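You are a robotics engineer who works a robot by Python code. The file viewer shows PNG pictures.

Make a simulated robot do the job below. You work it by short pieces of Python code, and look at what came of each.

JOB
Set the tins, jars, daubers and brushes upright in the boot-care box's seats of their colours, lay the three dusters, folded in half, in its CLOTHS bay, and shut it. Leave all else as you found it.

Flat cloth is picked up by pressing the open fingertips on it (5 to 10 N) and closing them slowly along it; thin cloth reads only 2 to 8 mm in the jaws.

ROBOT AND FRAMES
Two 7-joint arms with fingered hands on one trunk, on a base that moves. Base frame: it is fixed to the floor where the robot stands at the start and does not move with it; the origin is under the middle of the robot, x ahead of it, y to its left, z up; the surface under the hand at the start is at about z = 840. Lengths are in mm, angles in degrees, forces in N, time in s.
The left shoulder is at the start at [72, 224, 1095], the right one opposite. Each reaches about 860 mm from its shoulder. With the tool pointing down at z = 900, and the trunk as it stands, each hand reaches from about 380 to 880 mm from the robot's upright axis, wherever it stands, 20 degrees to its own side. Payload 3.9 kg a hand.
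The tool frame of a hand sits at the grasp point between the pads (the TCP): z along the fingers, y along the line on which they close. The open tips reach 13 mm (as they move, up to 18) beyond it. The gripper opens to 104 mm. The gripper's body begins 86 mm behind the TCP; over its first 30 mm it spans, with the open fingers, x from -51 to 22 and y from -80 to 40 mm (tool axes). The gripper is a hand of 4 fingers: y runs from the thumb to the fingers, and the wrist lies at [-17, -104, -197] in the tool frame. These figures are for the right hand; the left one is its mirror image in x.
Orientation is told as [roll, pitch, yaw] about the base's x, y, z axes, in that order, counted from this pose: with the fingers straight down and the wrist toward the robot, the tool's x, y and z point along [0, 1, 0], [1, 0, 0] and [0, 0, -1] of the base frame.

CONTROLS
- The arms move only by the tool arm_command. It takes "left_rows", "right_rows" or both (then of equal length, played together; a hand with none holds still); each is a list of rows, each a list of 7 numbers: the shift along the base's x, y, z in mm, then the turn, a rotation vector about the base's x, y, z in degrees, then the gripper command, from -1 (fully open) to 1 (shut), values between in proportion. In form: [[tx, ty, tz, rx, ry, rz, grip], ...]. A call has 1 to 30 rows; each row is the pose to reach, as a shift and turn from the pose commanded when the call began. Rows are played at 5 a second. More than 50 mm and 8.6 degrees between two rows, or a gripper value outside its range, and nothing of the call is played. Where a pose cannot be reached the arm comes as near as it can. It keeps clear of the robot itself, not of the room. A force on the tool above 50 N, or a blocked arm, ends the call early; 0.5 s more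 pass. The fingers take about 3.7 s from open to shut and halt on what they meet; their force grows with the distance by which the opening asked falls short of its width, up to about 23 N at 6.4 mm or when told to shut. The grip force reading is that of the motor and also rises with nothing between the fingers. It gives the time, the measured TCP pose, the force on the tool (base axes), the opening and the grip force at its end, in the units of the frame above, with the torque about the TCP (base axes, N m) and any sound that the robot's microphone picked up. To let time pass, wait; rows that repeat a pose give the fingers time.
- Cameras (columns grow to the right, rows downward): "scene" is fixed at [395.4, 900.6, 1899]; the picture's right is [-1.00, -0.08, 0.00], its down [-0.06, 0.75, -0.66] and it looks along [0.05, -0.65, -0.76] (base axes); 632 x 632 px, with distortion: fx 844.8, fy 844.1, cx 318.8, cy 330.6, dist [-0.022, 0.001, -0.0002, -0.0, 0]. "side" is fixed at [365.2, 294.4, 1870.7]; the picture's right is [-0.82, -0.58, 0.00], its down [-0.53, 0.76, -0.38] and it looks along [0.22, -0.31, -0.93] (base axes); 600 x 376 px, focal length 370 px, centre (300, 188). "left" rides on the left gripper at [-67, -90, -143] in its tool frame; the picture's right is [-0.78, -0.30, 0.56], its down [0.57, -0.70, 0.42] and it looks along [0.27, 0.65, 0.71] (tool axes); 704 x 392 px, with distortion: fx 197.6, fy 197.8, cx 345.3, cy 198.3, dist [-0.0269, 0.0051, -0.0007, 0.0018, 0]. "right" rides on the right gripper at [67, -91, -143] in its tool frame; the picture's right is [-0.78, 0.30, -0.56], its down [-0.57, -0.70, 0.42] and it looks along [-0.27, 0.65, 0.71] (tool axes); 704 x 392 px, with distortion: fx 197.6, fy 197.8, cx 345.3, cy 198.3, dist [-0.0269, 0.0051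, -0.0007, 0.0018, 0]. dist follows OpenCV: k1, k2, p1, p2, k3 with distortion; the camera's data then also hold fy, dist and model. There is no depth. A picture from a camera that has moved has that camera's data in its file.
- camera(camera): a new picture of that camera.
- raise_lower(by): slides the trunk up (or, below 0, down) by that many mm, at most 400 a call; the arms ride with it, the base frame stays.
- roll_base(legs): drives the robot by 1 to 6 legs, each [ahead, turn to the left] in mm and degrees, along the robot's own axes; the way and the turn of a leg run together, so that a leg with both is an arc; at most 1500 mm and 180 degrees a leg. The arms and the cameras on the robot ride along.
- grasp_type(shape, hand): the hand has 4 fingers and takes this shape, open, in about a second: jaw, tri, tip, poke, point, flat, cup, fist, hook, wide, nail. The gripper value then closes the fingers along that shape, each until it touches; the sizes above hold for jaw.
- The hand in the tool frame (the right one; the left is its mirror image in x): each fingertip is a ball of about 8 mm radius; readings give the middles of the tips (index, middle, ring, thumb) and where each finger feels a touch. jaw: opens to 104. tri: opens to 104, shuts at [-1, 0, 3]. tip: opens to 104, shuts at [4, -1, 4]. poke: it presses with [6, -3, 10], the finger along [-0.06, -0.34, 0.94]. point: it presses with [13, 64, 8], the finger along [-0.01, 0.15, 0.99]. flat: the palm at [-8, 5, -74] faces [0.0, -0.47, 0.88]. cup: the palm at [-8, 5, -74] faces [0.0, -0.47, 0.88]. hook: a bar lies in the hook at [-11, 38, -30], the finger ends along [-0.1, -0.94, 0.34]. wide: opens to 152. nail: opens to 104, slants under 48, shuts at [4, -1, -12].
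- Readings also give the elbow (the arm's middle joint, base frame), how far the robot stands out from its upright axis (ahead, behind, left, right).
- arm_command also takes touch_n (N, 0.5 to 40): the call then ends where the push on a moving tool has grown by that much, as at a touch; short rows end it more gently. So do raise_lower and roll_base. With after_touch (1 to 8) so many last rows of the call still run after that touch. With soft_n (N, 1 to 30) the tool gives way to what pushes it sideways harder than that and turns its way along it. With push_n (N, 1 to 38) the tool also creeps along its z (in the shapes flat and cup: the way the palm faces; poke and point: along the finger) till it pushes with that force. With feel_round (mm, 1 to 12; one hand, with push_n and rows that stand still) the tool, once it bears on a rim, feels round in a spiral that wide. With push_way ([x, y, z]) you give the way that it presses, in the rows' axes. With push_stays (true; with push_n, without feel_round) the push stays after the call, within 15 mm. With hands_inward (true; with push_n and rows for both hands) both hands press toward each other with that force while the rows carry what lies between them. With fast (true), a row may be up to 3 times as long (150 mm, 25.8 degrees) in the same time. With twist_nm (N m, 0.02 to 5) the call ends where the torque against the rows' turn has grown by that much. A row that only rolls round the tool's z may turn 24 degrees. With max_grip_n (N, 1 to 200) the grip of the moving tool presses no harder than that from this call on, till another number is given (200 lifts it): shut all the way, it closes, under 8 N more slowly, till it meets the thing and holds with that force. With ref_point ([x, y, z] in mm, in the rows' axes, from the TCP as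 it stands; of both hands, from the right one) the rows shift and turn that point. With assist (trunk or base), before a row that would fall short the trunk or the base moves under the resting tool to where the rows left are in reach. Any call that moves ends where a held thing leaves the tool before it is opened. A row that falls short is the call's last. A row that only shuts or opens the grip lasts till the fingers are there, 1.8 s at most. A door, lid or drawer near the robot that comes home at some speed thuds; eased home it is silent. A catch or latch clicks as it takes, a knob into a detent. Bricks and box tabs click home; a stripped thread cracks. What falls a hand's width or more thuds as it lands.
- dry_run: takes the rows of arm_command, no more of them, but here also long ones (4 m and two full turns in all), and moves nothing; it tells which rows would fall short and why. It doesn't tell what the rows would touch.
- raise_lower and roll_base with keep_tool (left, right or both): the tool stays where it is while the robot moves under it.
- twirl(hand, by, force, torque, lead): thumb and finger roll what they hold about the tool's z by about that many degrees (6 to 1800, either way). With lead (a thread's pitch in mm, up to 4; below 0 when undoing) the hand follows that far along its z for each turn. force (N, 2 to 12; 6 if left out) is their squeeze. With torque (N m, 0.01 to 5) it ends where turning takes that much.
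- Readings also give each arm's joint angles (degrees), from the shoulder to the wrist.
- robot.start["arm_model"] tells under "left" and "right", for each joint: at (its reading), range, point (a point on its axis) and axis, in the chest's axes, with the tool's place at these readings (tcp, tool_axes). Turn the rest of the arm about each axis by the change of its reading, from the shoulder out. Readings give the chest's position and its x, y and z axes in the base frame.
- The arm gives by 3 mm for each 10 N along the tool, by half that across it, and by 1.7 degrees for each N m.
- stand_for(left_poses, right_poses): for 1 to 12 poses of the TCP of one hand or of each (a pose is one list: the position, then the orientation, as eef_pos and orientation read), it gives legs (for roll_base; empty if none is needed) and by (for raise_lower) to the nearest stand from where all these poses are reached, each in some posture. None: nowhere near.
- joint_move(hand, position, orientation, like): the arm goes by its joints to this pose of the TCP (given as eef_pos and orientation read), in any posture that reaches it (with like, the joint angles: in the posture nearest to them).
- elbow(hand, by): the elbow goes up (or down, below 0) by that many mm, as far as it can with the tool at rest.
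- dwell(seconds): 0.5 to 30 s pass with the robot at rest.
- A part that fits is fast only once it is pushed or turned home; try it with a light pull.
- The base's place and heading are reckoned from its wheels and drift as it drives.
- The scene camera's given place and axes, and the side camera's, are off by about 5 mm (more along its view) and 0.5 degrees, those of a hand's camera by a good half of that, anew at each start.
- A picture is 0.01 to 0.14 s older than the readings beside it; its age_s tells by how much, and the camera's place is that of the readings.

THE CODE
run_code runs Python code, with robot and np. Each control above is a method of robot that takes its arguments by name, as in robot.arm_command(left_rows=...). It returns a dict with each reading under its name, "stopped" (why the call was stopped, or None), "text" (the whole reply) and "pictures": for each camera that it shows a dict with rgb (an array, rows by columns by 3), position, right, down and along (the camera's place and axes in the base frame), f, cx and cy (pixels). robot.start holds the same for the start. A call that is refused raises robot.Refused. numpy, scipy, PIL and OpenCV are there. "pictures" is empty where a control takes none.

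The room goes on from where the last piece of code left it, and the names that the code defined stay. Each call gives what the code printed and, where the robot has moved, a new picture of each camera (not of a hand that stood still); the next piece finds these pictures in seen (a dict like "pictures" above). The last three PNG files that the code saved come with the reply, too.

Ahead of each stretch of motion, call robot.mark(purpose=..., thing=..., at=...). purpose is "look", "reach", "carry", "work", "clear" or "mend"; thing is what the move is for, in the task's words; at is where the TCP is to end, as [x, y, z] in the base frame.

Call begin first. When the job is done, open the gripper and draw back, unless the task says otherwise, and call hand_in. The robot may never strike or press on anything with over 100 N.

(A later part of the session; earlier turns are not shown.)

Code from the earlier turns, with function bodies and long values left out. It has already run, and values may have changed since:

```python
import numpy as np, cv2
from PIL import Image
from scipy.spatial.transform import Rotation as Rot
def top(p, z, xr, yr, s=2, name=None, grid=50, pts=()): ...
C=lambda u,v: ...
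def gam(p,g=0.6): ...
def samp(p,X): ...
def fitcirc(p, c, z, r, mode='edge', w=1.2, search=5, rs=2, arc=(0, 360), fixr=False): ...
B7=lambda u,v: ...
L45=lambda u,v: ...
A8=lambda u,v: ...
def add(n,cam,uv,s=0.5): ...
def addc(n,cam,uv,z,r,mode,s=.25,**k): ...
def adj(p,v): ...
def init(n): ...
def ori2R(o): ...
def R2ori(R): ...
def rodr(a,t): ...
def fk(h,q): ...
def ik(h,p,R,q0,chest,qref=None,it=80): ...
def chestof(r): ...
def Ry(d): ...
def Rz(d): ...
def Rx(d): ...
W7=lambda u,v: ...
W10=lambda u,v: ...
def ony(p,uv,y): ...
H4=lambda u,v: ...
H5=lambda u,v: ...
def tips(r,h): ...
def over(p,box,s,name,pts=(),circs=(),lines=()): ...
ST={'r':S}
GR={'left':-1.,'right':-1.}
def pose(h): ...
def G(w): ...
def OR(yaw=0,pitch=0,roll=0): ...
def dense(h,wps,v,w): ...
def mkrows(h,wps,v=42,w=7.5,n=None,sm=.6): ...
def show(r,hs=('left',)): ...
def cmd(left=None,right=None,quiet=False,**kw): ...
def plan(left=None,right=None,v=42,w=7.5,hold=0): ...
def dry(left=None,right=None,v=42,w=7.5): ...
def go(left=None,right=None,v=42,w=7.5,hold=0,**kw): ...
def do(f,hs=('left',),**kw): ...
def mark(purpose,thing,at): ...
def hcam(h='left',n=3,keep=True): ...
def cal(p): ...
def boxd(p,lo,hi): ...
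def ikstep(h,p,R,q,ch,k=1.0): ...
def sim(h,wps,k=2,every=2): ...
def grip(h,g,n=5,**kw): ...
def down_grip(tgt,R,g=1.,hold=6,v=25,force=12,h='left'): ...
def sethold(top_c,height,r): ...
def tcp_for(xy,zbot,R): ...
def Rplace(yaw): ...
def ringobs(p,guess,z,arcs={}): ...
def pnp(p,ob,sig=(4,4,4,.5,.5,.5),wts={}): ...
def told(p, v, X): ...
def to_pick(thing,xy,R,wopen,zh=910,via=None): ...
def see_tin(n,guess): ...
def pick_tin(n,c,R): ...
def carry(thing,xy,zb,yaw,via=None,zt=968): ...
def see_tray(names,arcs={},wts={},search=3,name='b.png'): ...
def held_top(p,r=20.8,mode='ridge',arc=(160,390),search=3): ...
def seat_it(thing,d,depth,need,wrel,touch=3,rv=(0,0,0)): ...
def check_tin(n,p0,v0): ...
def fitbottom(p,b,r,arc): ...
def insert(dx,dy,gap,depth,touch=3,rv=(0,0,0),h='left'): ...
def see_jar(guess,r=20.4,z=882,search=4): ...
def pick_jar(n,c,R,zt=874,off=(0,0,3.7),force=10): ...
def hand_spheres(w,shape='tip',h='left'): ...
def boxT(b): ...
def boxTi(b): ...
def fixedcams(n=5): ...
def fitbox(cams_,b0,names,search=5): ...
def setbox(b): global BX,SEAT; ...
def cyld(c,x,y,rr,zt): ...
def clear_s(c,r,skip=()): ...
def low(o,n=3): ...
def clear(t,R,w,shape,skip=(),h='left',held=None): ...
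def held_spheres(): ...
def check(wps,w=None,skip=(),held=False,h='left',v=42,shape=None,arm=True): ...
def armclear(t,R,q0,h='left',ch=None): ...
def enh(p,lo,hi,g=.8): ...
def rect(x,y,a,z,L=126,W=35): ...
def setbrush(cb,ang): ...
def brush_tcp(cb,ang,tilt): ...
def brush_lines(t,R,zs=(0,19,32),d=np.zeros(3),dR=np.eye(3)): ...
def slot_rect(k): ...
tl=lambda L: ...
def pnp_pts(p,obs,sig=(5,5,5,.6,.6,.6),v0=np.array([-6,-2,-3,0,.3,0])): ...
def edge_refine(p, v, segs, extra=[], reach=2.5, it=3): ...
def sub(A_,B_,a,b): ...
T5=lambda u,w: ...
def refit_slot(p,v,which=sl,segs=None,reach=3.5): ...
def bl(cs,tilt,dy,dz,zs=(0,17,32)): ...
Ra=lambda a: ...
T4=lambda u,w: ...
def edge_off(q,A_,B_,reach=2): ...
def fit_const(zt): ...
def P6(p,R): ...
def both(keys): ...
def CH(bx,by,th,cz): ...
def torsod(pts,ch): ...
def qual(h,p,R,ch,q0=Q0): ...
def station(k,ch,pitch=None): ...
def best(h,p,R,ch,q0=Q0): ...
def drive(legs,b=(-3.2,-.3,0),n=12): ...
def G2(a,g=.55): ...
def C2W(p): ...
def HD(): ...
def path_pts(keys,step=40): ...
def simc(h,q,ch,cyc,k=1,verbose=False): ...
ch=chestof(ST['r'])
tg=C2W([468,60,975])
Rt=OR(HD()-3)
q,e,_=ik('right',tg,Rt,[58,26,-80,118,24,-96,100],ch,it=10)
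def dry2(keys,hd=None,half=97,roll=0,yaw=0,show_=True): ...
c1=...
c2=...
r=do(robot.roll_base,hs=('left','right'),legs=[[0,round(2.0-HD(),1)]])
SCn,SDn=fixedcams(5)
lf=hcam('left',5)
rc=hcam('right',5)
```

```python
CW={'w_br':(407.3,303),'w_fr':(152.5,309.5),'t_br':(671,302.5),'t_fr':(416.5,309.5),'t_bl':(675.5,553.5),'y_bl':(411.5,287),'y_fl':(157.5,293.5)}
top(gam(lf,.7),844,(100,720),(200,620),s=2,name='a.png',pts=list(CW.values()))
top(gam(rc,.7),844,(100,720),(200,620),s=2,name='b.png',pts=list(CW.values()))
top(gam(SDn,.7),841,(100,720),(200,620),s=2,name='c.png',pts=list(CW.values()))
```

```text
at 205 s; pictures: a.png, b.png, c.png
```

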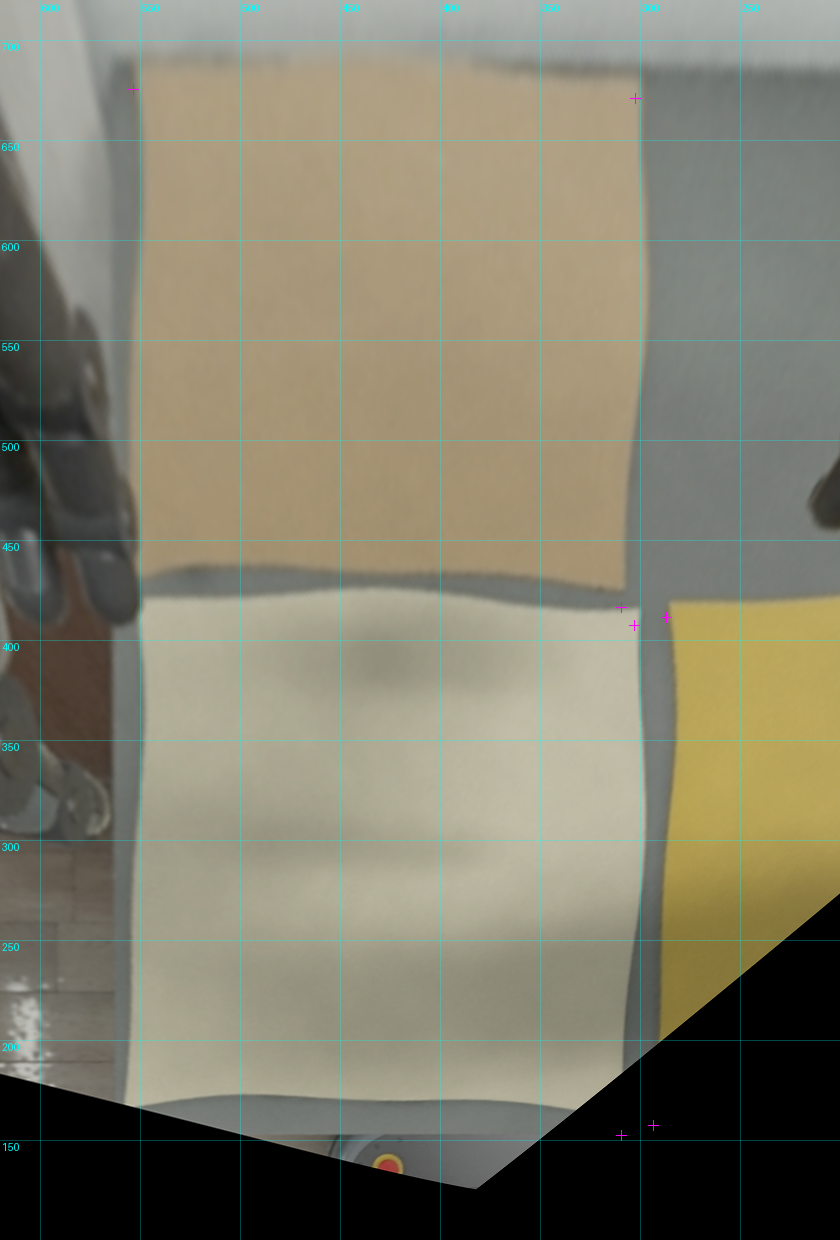

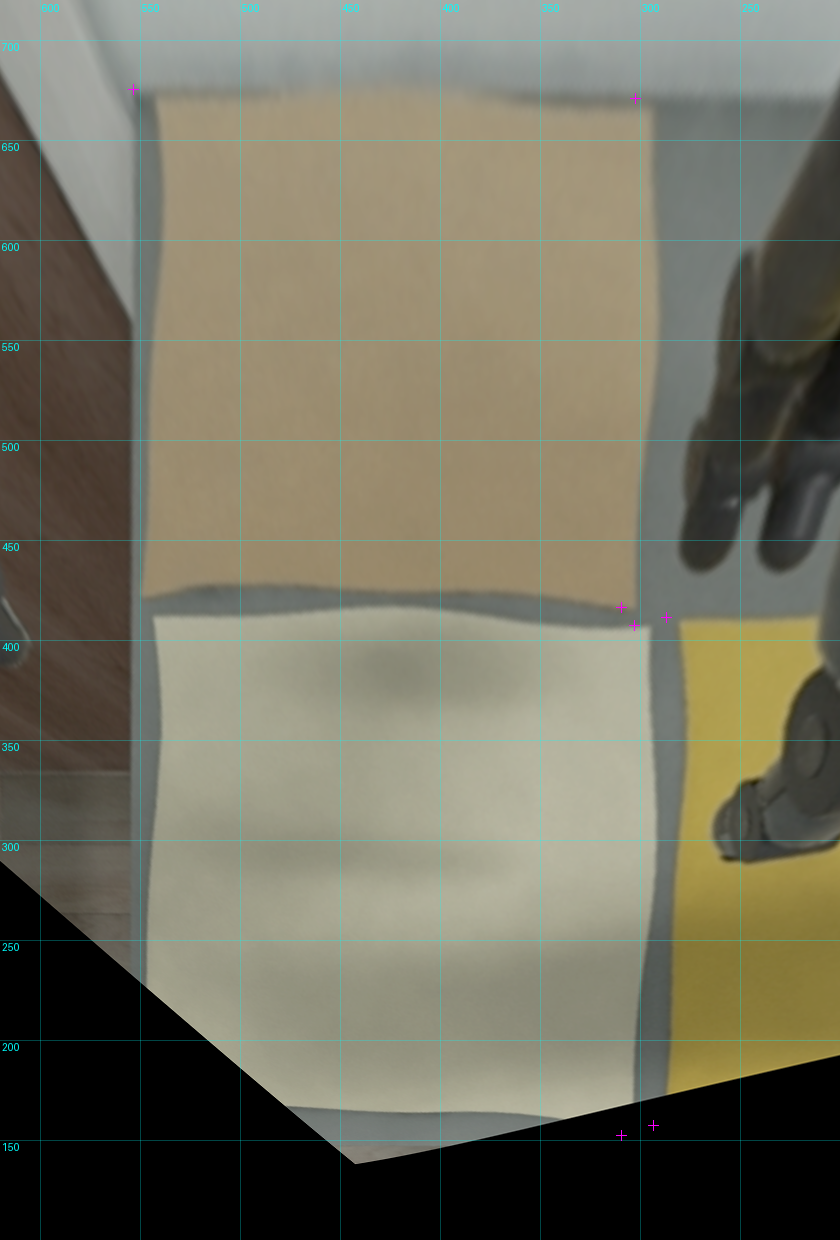

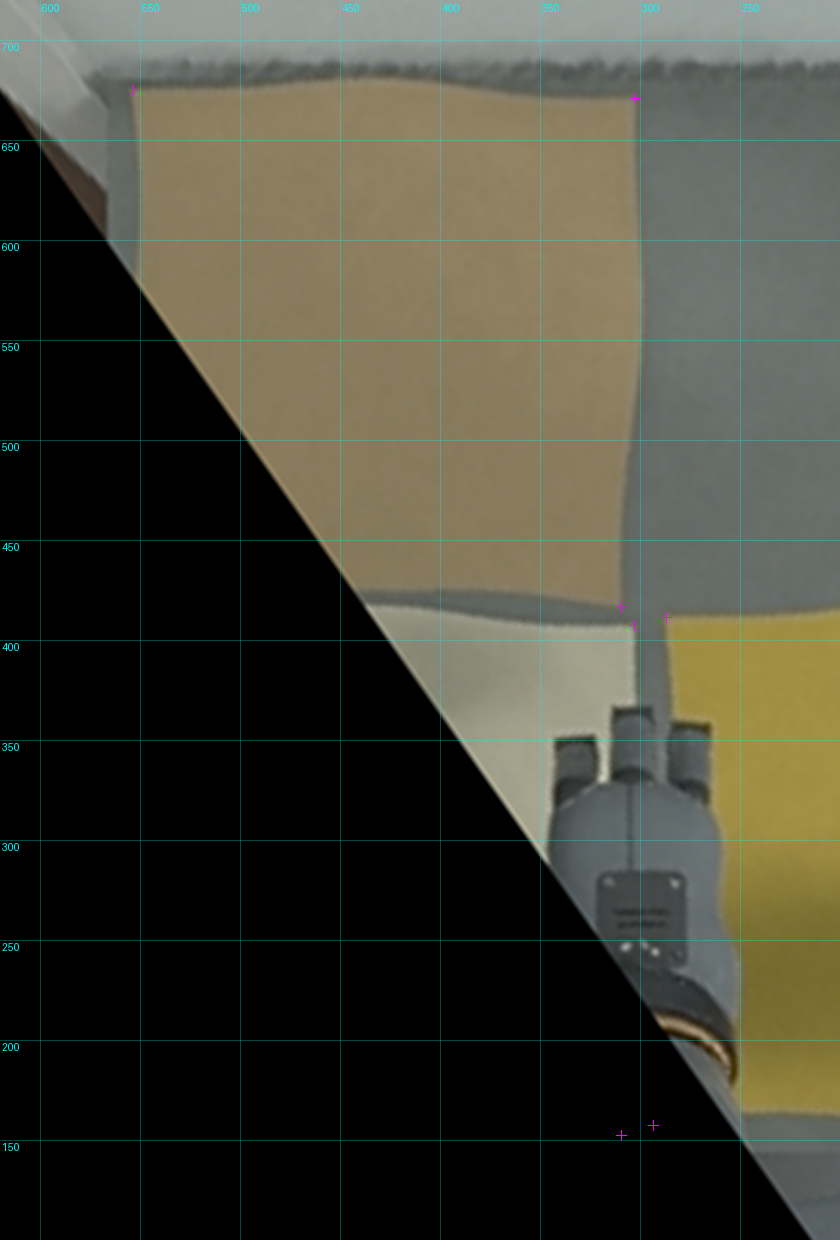

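```python
OF={'left':np.array([9,-2.5,3.]),'right':np.array([2,-10,0.])}
WP=46
pl=np.array([287.5,520.5,858])+OF['left'];pr=np.array([283,335.5,858])+OF['right']
mark('reach','cream duster',pl)
r=go(left=[(pl+[0,0,25],OR(0),G(WP)),(pl,OR(0),G(WP),14)],right=[(pr+[0,0,25],OR(0),G(WP)),(pr,OR(0),G(WP),14)],v=35)
F0={h:np.array(r[h+'_contact_force']) for h in OF};T0={h:np.array(r[h+'_wrist_torque']) for h in OF}
if not r['stopped']:
    z=[0,0,0,0,0,0,G(WP)]
    r=cmd(left=[z]*6,right=[z]*6,push_n=7,max_grip_n=20)
    print(r['text'])
```

```text
left t 207.3 pos [297.0, 517.0, 861.3] ori [-0.1, 0.1, 0.0] F [0.2, 0.5, 0.2] T [-0.07, 0.03, -0.04] w 45.1 gf 0.0 elb [20.9, 716.0, 1298.9]
right t 207.3 pos [284.9, 325.4, 858.3] ori [-0.1, -0.1, -0.3] F [-0.6, 0.0, 0.9] T [-0.01, 0.0, 0.0] w 45.6 gf 0.0 elb [158.0, -36.8, 1094.0]
left t 209.0 pos [297.2, 517.4, 857.0] ori [0.1, -0.6, 0.0] F [-0.3, 1.1, 7.8] T [0.02, -0.2, 0.0] w 45.4 gf 0.1 elb [21.9, 716.0, 1294.1]
right t 209.0 pos [284.8, 324.9, 851.4] ori [0.1, -0.2, 0.1] F [0.0, -1.2, 5.5] T [-0.01, -0.06, -0.05] w 47.4 gf 0.2 elb [156.1, -37.0, 1091.9]
    left_mean force: [-0.01, 0.6, 4.84]
    right_mean force: [0.03, -0.66, 4.3]
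time: 209.0
left_eef_pos: [297.2, 517.4, 857.0]
left_orientation: [0.1, -0.6, 0.0]
left_contact_force: [-0.3, 1.1, 7.8]
left_mean force: [-0.01, 0.6, 4.84]
left_wrist_torque: [0.02, -0.2, 0.0]
left_grip_width: 45.4
left_finger_force: 0.1
left_shape: tri
left_fingertips: [[-10.8, 29.8, 4.7], [10.8, 30.7, 2.9], [30.1, -7.2, -54.5], [-0.5, -32.1, 2.9]]
left_joint angles: [67.4, 85.3, -120.1, 120.7, -4.6, -35.3, 113.0]
left_elbow: [21.9, 716.0, 1294.1]
right_eef_pos: [284.8, 324.9, 851.4]
right_orientation: [0.1, -0.2, 0.1]
right_contact_force: [0.0, -1.2, 5.5]
right_mean force: [0.03, -0.66, 4.3]
right_wrist_torque: [-0.01, -0.06, -0.05]
right_grip_width: 47.4
right_finger_force: 0.2
right_shape: jaw
right_fingertips: [[9.4, 31.0, 4.7], [-11.5, 30.4, 2.8], [-32.6, 30.7, 1.1], [0.2, -31.9, 2.1]]
right_joint angles: [49.2, 22.1, -88.3, 103.2, 11.3, -86.3, 102.5]
right_elbow: [156.1, -37.0, 1091.9]
left joints allow a turn about the tool's z of: [360.0, -50.0]
right joints allow a turn about the tool's z of: [50.0, -210.0]
trunk travel left (down, up): [-720.0, 220.0]
robot x, y, heading: [-163.7, 222.9, 2.3]
stands out: [530.0, 240.0, 560.0, 330.0]
chest position: [-162.7, 221.2, 1267.4]
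chest axes: [[0.9991, 0.0433, 0.0011], [-0.0433, 0.9991, 0.0006], [-0.0011, -0.0006, 1.0]]
stops so far: 2
at 209 s; pictures: scene, right, left, side
```

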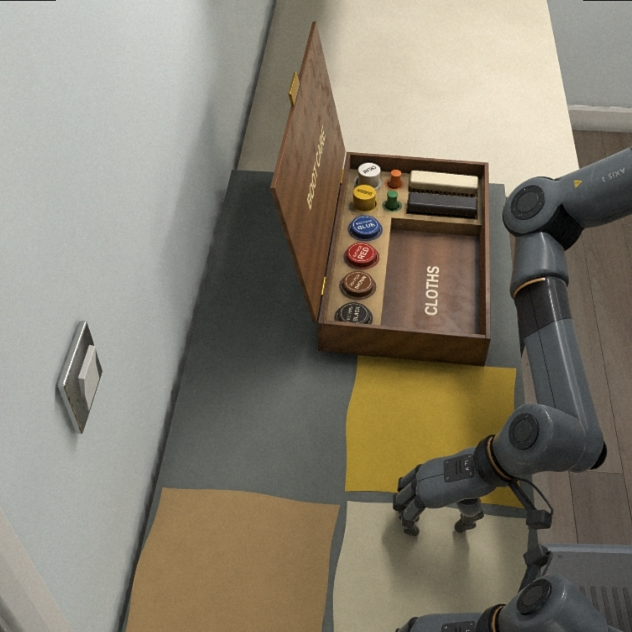

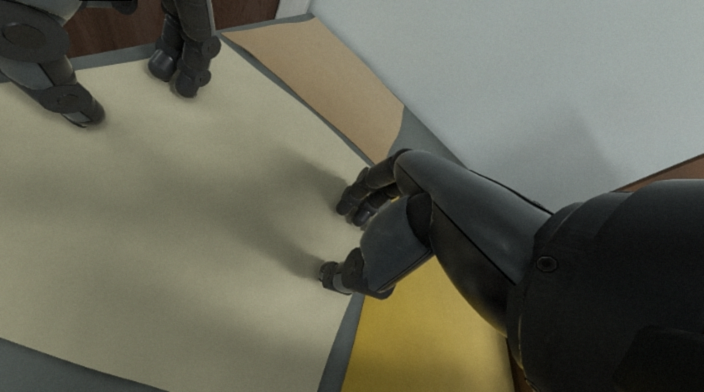

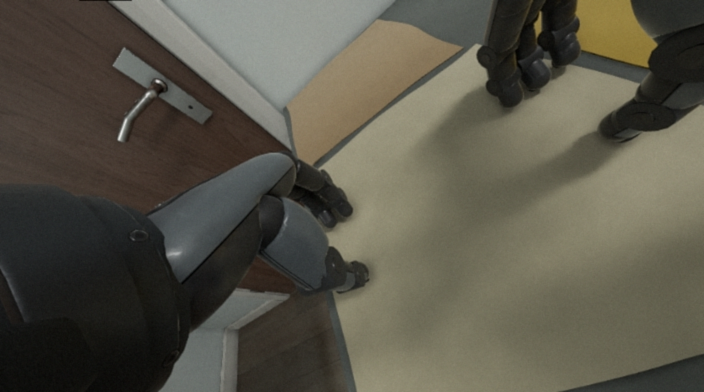

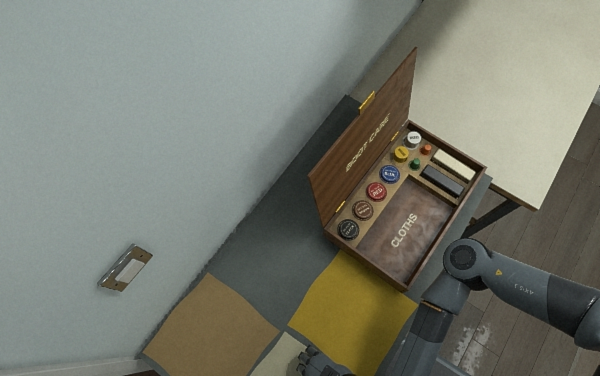

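```python
def pinch_rows(w0,dp,n0=2,step=4):
    rows=[[0,0,0,0,dp*(i+1)/n0,0,G(w0)] for i in range(n0)]
    w=w0-step
    while w>=12:rows.append([0,0,0,0,dp,0,G(w)]);w-=step
    rows+=[[0,0,0,0,dp,0,1.0]]*3
    return rows
mark('work','cream duster',pose('left')[0])
r=cmd(left=pinch_rows(WP,-2.0),right=pinch_rows(WP,-1.0),push_n=7,max_grip_n=20)
for h in OF:print(r[h+'_fingertips'],r.get(h+'_touch'))
def both_cams(name='a.png',n=3):
    global lf,rc
    lf=hcam('left',n);rc=hcam('right',n)
    im=np.vstack([gam(lf,.7)['rgb'],gam(rc,.7)['rgb']]);Image.fromarray(im).resize((1232,1372),Image.BICUBIC).save(name)
both_cams()
```

```text
STOPPED: stopped in row 7 (left hand): the held thing left the tool; the commanded pose is now the measured one
left t 211.9 pos [298.7, 516.7, 857.0] ori [-0.1, -1.9, 0.0] F [2.3, 0.0, 3.9] T [-0.03, 0.0, 0.0] w 25.4 gf 0.2 elb [19.2, 717.1, 1292.1]
right t 211.9 pos [287.4, 325.7, 850.9] ori [0.2, -1.4, 0.0] F [1.0, -0.3, 3.6] T [0.05, -0.01, 0.03] w 17.8 gf 2.9 elb [155.1, -35.8, 1091.0]
    left_mean force: [-0.48, -0.14, 6.83]
    left_touch: [-, -, -, [-3.6, -24.0, 13.3]]
    right_mean force: [0.43, 0.27, 5.97]
[[-9.6, 20.6, 3.9], [10.7, 20.3, 3.7], [30.1, -7.2, -54.5], [-0.3, -20.2, 3.1]] [None, None, None, [-3.6, -24.0, 13.3]]
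[[8.5, 14.2, 2.7], [-11.0, 16.0, 2.5], [-30.5, 11.8, 1.1], [0.2, -11.5, 1.4]] None
at 212 s; pictures: scene, right, left, side, a.png
```

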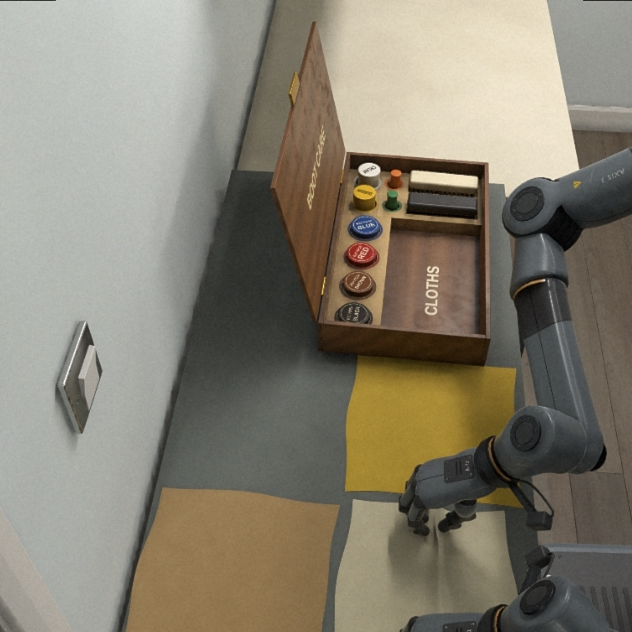

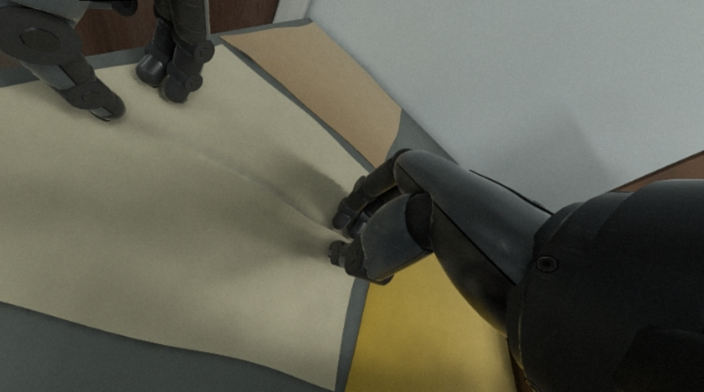

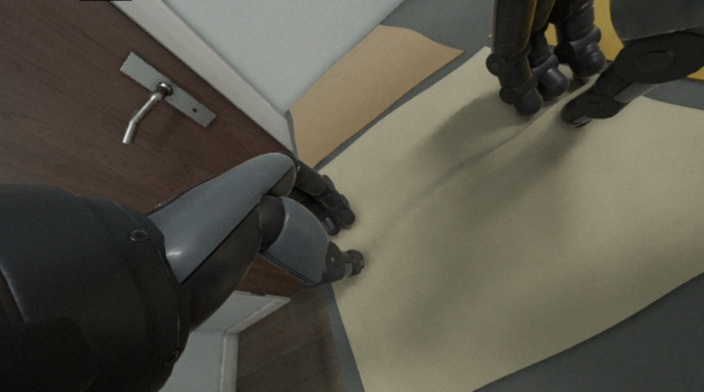

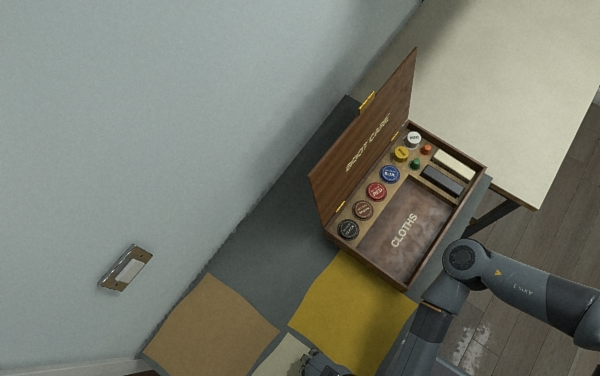

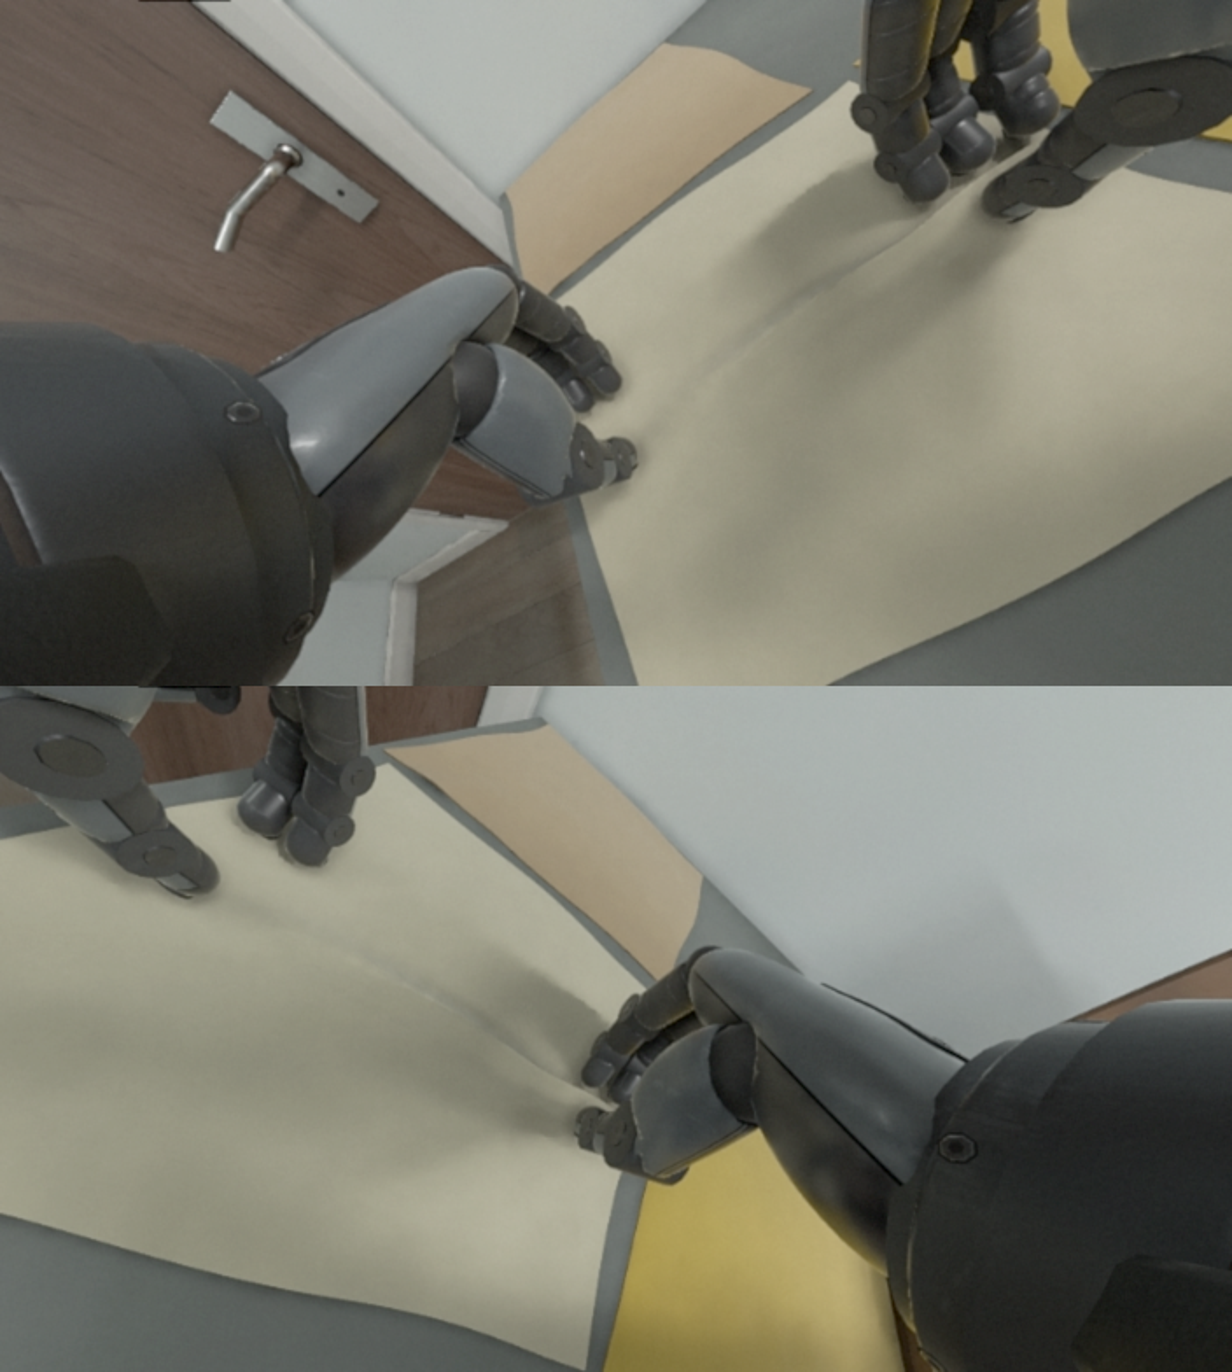

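```python
SCn,SDn=fixedcams(5)
def toW(p,h):
    q=dict(p);q['position']=np.array(p['position'])-OF[h];return q
OF['right']=np.array([2,-10,-3.])
tp=[t_[:2] for h in OF for t_ in tips(ST['r'],h)-OF[h]]
a=top(gam(toW(lf,'left'),.8),842,(120,450),(270,590),s=2,pts=tp);b=top(gam(toW(rc,'right'),.8),842,(120,450),(270,590),s=2,pts=tp);c=top(gam(SCn,.8),842,(120,450),(270,590),s=2,pts=tp)
Image.fromarray(np.hstack([np.array(x) for x in(a,b,c)])).save('a.png')
def cs(p,box,s):
    x=np.array(Image.fromarray(p['rgb']).crop(box)).astype(float);lo,hi=np.percentile(x,[1,99.5]);x=np.clip((x-lo)/(hi-lo),0,1)*255
    return Image.fromarray(x.astype(np.uint8)).resize((int((box[2]-box[0])*s),int((box[3]-box[1])*s)),Image.BICUBIC)
cs(rc,(20,30,260,190),5).save('b.png');cs(lf,(440,20,680,180),5).save('c.png')
```

```text
at 212 s; pictures: a.png, b.png, c.png
```

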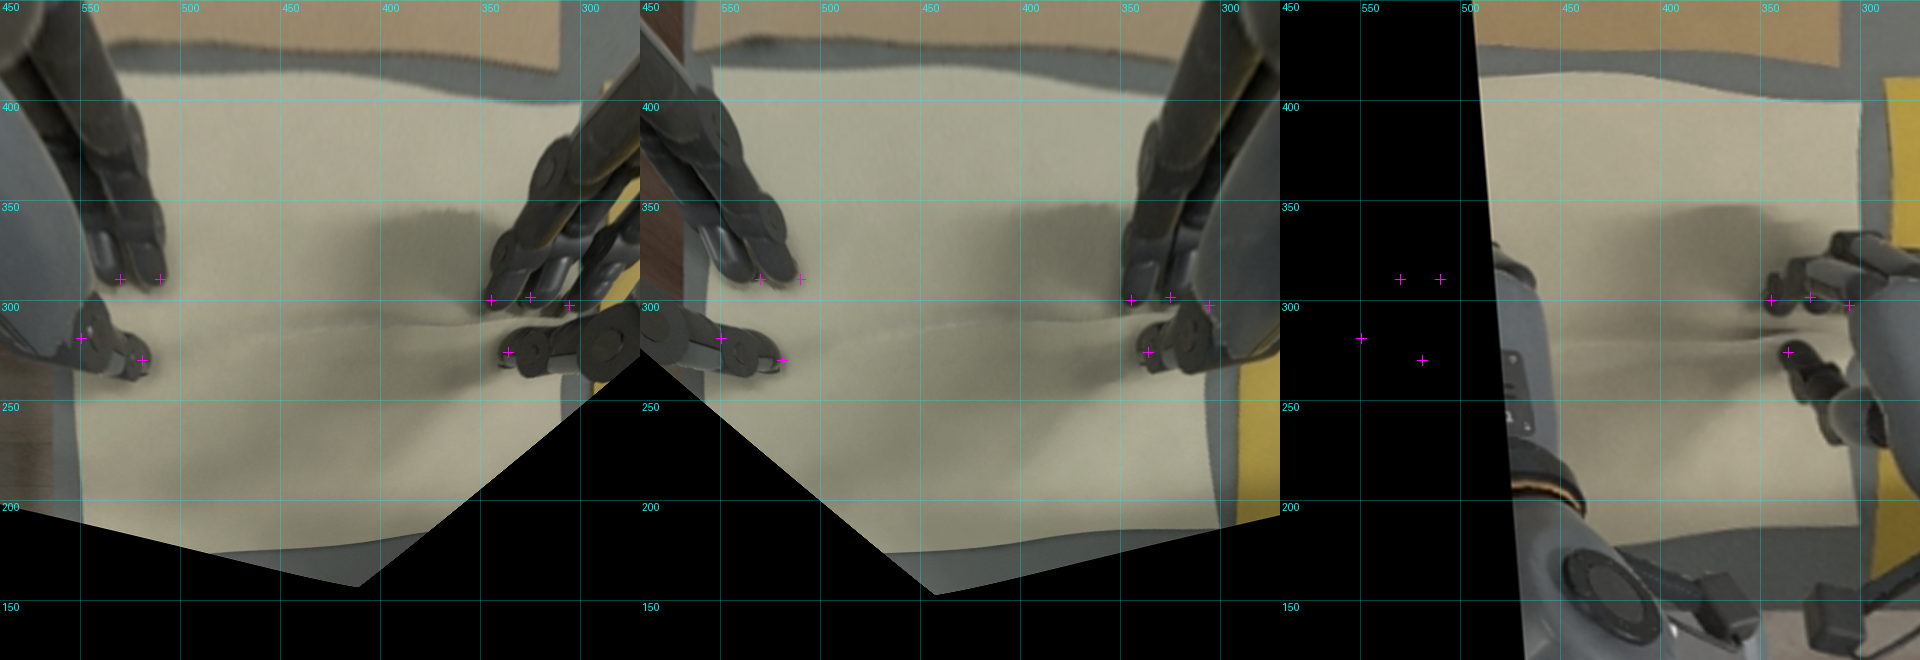

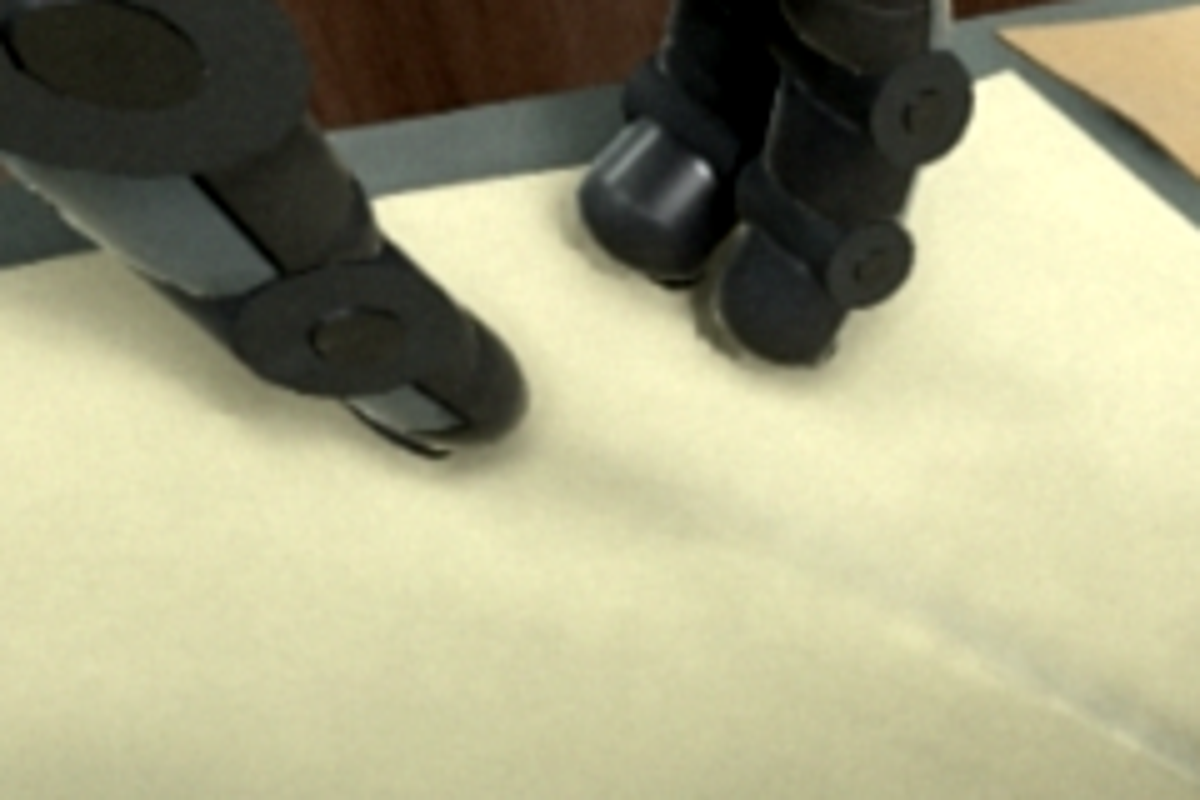

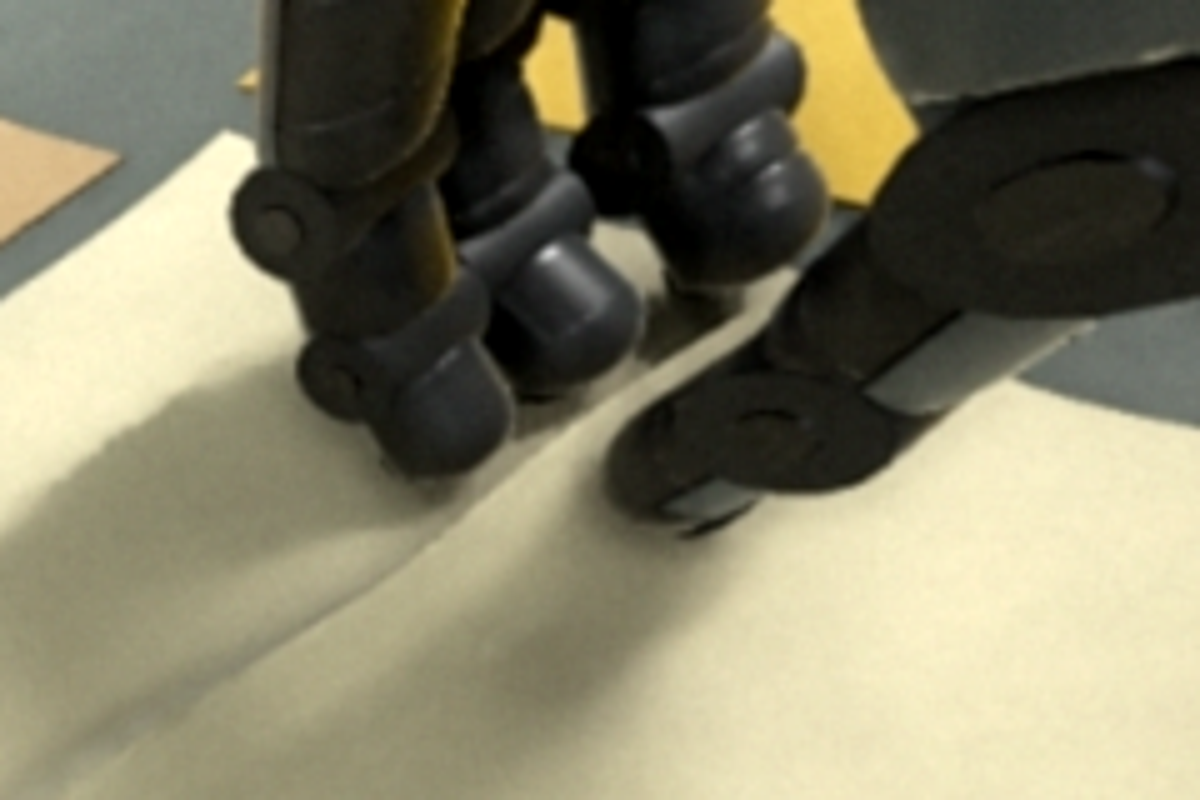

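```python
mark('work','cream duster',pose('left')[0])
L_=[[0,0,0,0,0,0,G(w)] for w in(25,25,21,17,13)]+[[0,0,0,0,0,0,1.]]*3
R_=[[0,0,0,0,0,0,G(w)] for w in(17,17,13)]+[[0,0,0,0,0,0,1.]]*5
r=cmd(left=L_,right=R_,push_n=9)
for h in OF:print(r[h+'_fingertips'],r.get(h+'_touch'))
both_cams();cs(rc,(20,30,260,190),5).save('b.png');cs(lf,(440,20,680,180),5).save('c.png')
```

```text
left t 215.7 pos [296.2, 515.8, 856.9] ori [-0.2, -2.1, 0.0] F [-0.5, 0.2, 7.8] T [-0.15, -0.07, -0.04] w 0.0 gf 19.9 elb [18.0, 716.9, 1291.0]
right t 215.7 pos [286.3, 326.3, 850.9] ori [0.4, -1.5, 0.0] F [-1.3, -0.8, 8.9] T [0.04, 0.02, 0.01] w 5.4 gf 19.9 elb [155.1, -35.8, 1091.0]
    left_mean force: [0.25, 0.52, 8.55]
    right_mean force: [-0.56, -0.94, 8.63]
[[-6.4, 3.6, 4.6], [11.3, 1.9, 3.1], [30.2, -6.2, -63.5], [0.0, -3.1, 2.9]] None
[[7.5, 10.7, 3.2], [-11.1, 8.6, 2.9], [-29.4, 4.1, 0.0], [-0.5, -3.6, 0.6]] None
at 216 s; pictures: scene, right, left, side, a.png, b.png, c.png
```

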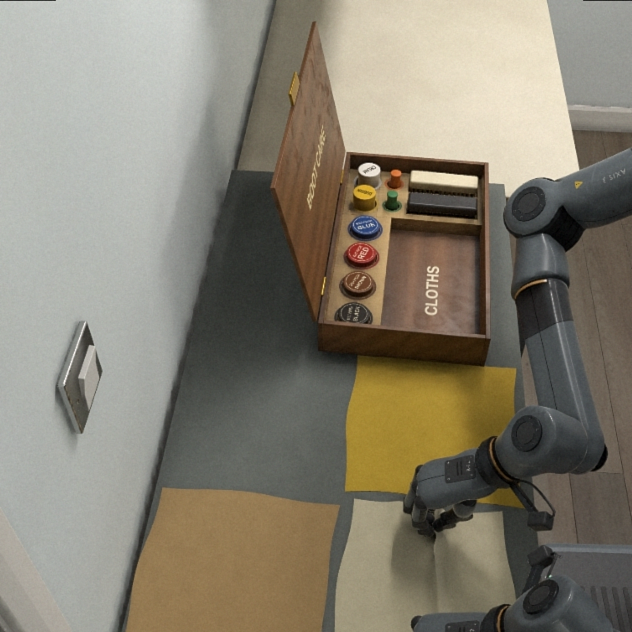

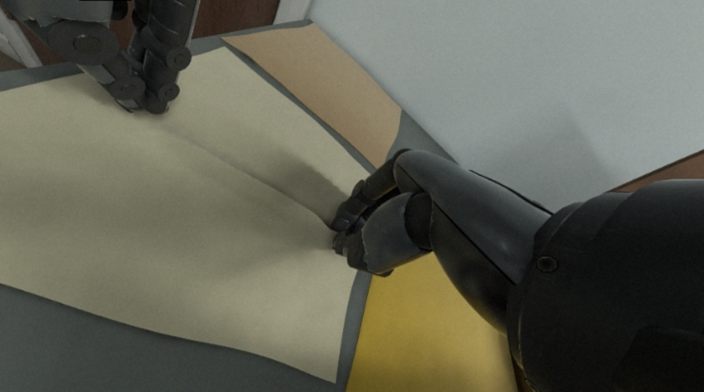

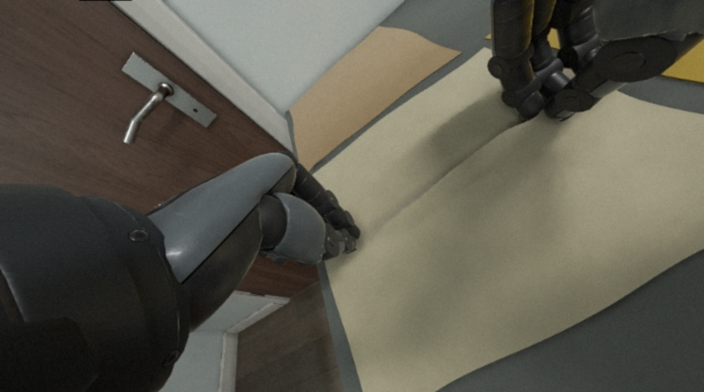

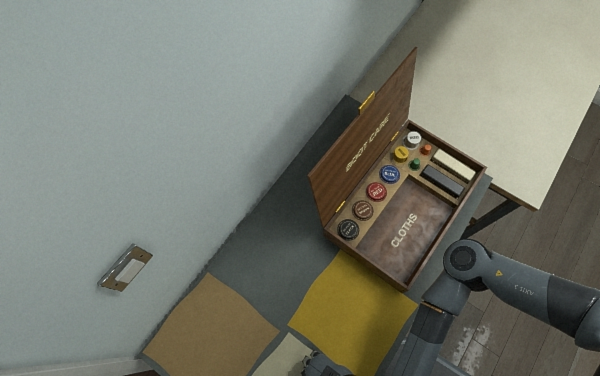

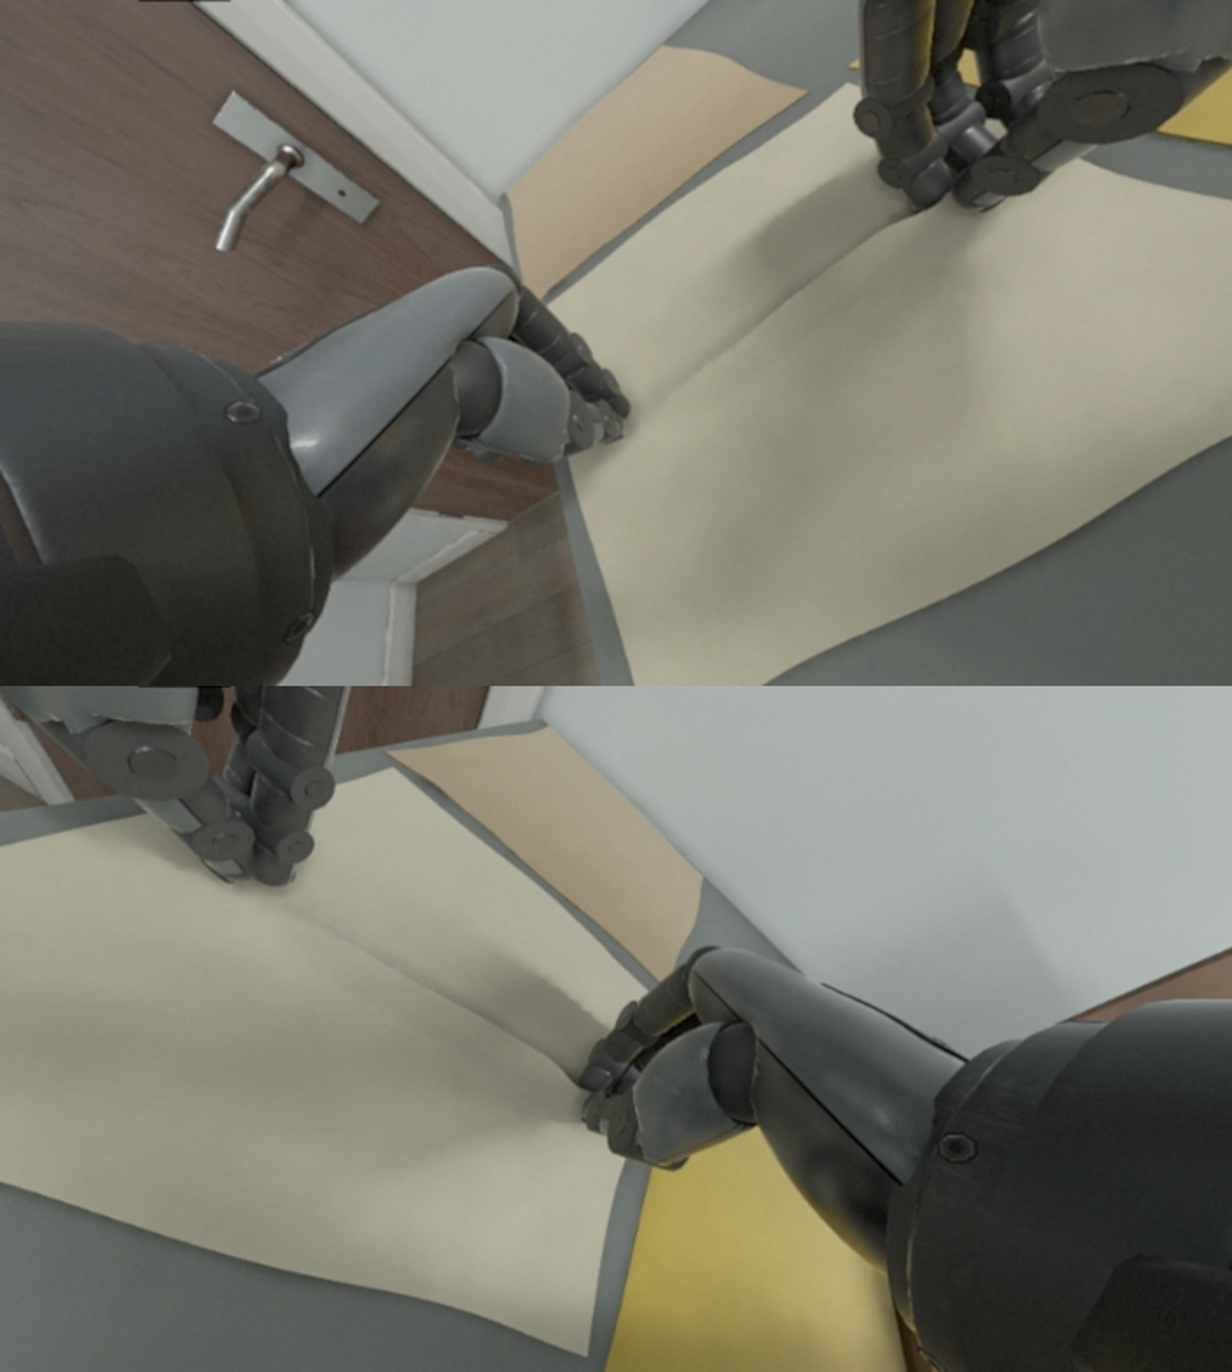

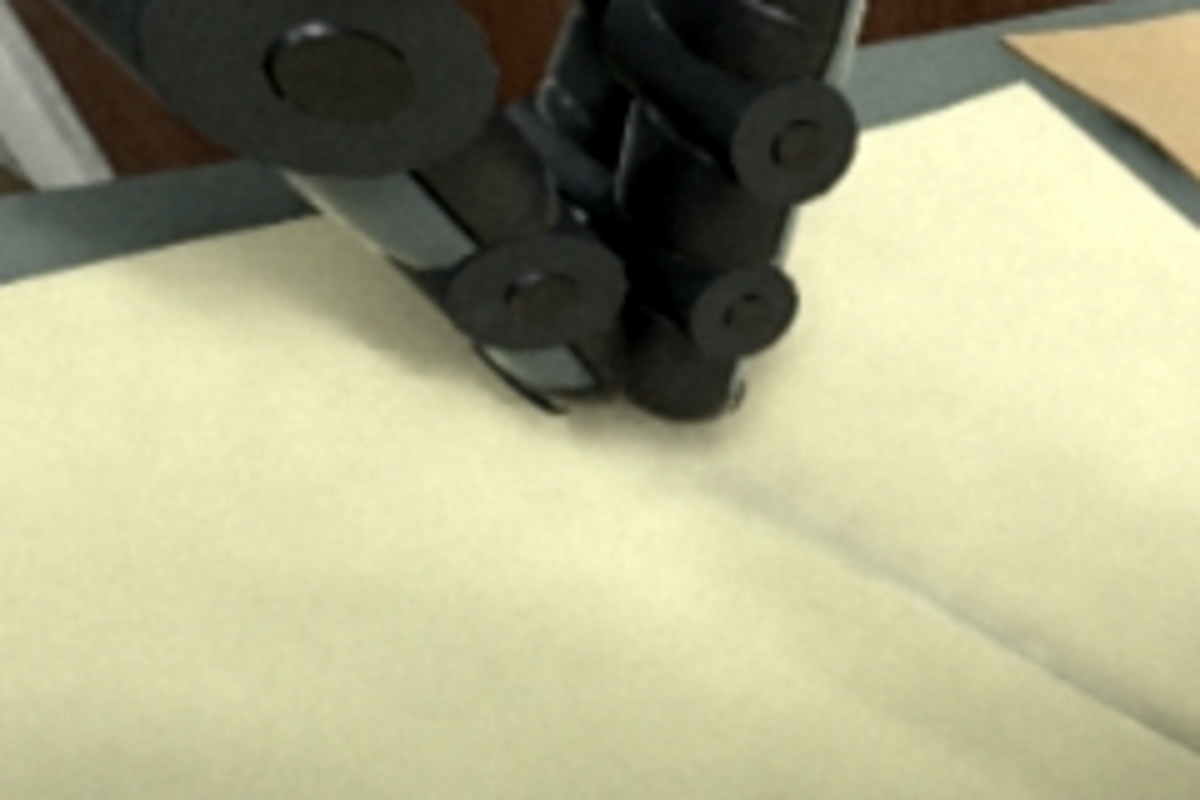

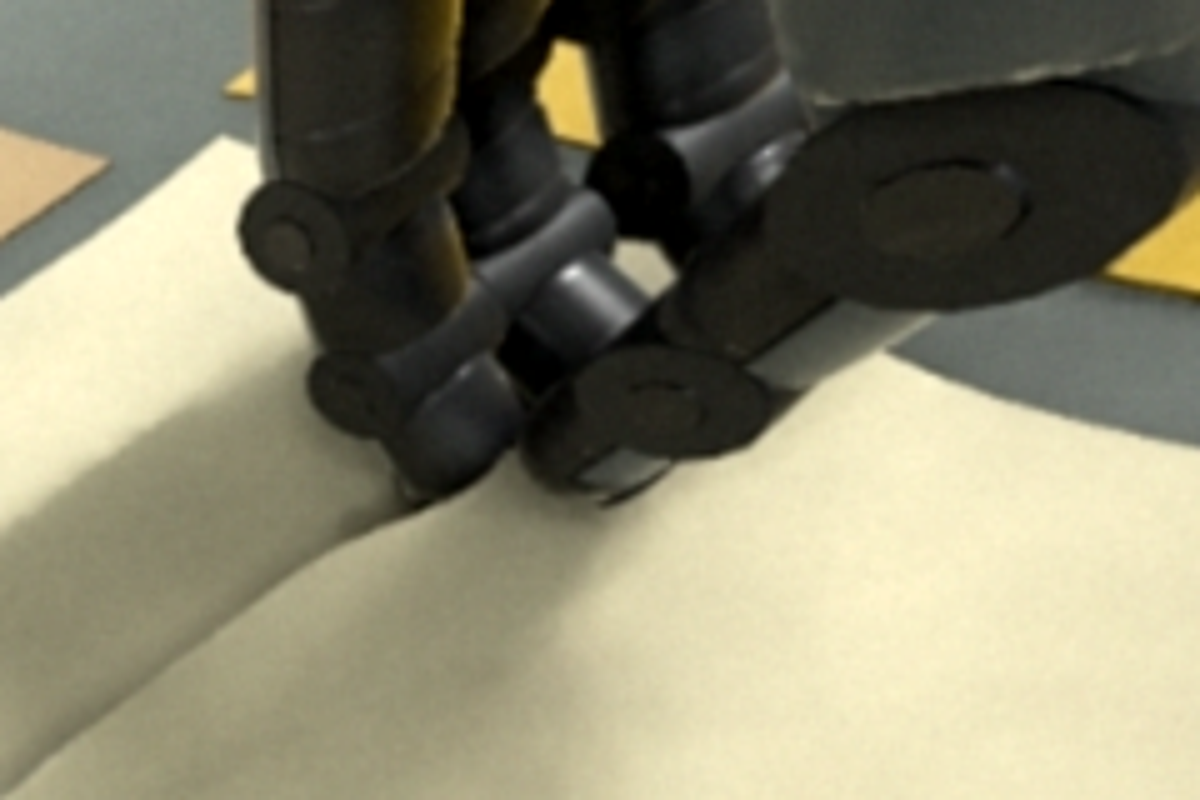

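```python
mark('mend','cream duster',pose('left')[0]+[0,0,22])
L_=[[0,0,z,0,0,0,G(w)] for z,w in((6,0),(14,14),(20,26),(24,36),(24,46),(24,56),(24,62),(24,62))]
R_=[[0,0,z,0,0,0,1.] for z in(2,5,10,15,20,23,24,24)]
r=cmd(left=L_,right=R_)
for h in OF:print(r[h+'_fingertips'],r.get(h+'_touch'))
def views(xr=(120,450),yr=(270,590),z=842,name='b.png'):
    global SCn,SDn
    SCn,SDn=fixedcams(4);tp=[t_[:2] for h in OF for t_ in tips(ST['r'],h)-OF[h]]
    ims=[top(gam(p,.8),z,xr,yr,s=2,pts=tp) for p in(toW(lf,'left'),toW(rc,'right'),SCn)]
    Image.fromarray(np.hstack([np.array(x) for x in ims])).save(name)
both_cams();views()
```

```text
left t 217.8 pos [296.1, 517.3, 875.9] ori [-0.1, -1.7, 0.0] F [-0.2, 0.4, -0.3] T [-0.07, -0.06, -0.03] w 58.0 gf 0.2 elb [8.1, 720.0, 1303.2]
right t 217.8 pos [286.8, 326.1, 869.7] ori [0.1, -1.2, 0.0] F [-0.2, -0.4, 0.4] T [0.07, 0.01, 0.03] w 4.3 gf 20.1 elb [158.1, -38.0, 1094.1]
[[-10.5, 38.4, 4.1], [11.4, 38.1, 4.3], [29.2, -7.5, -54.0], [-0.2, -40.2, 2.2]] None
[[8.2, 8.9, 2.4], [-11.0, 7.9, 3.3], [-29.4, 4.1, 0.0], [0.4, -3.1, -0.5]] None
at 218 s; pictures: scene, right, left, side, a.png, b.png
```

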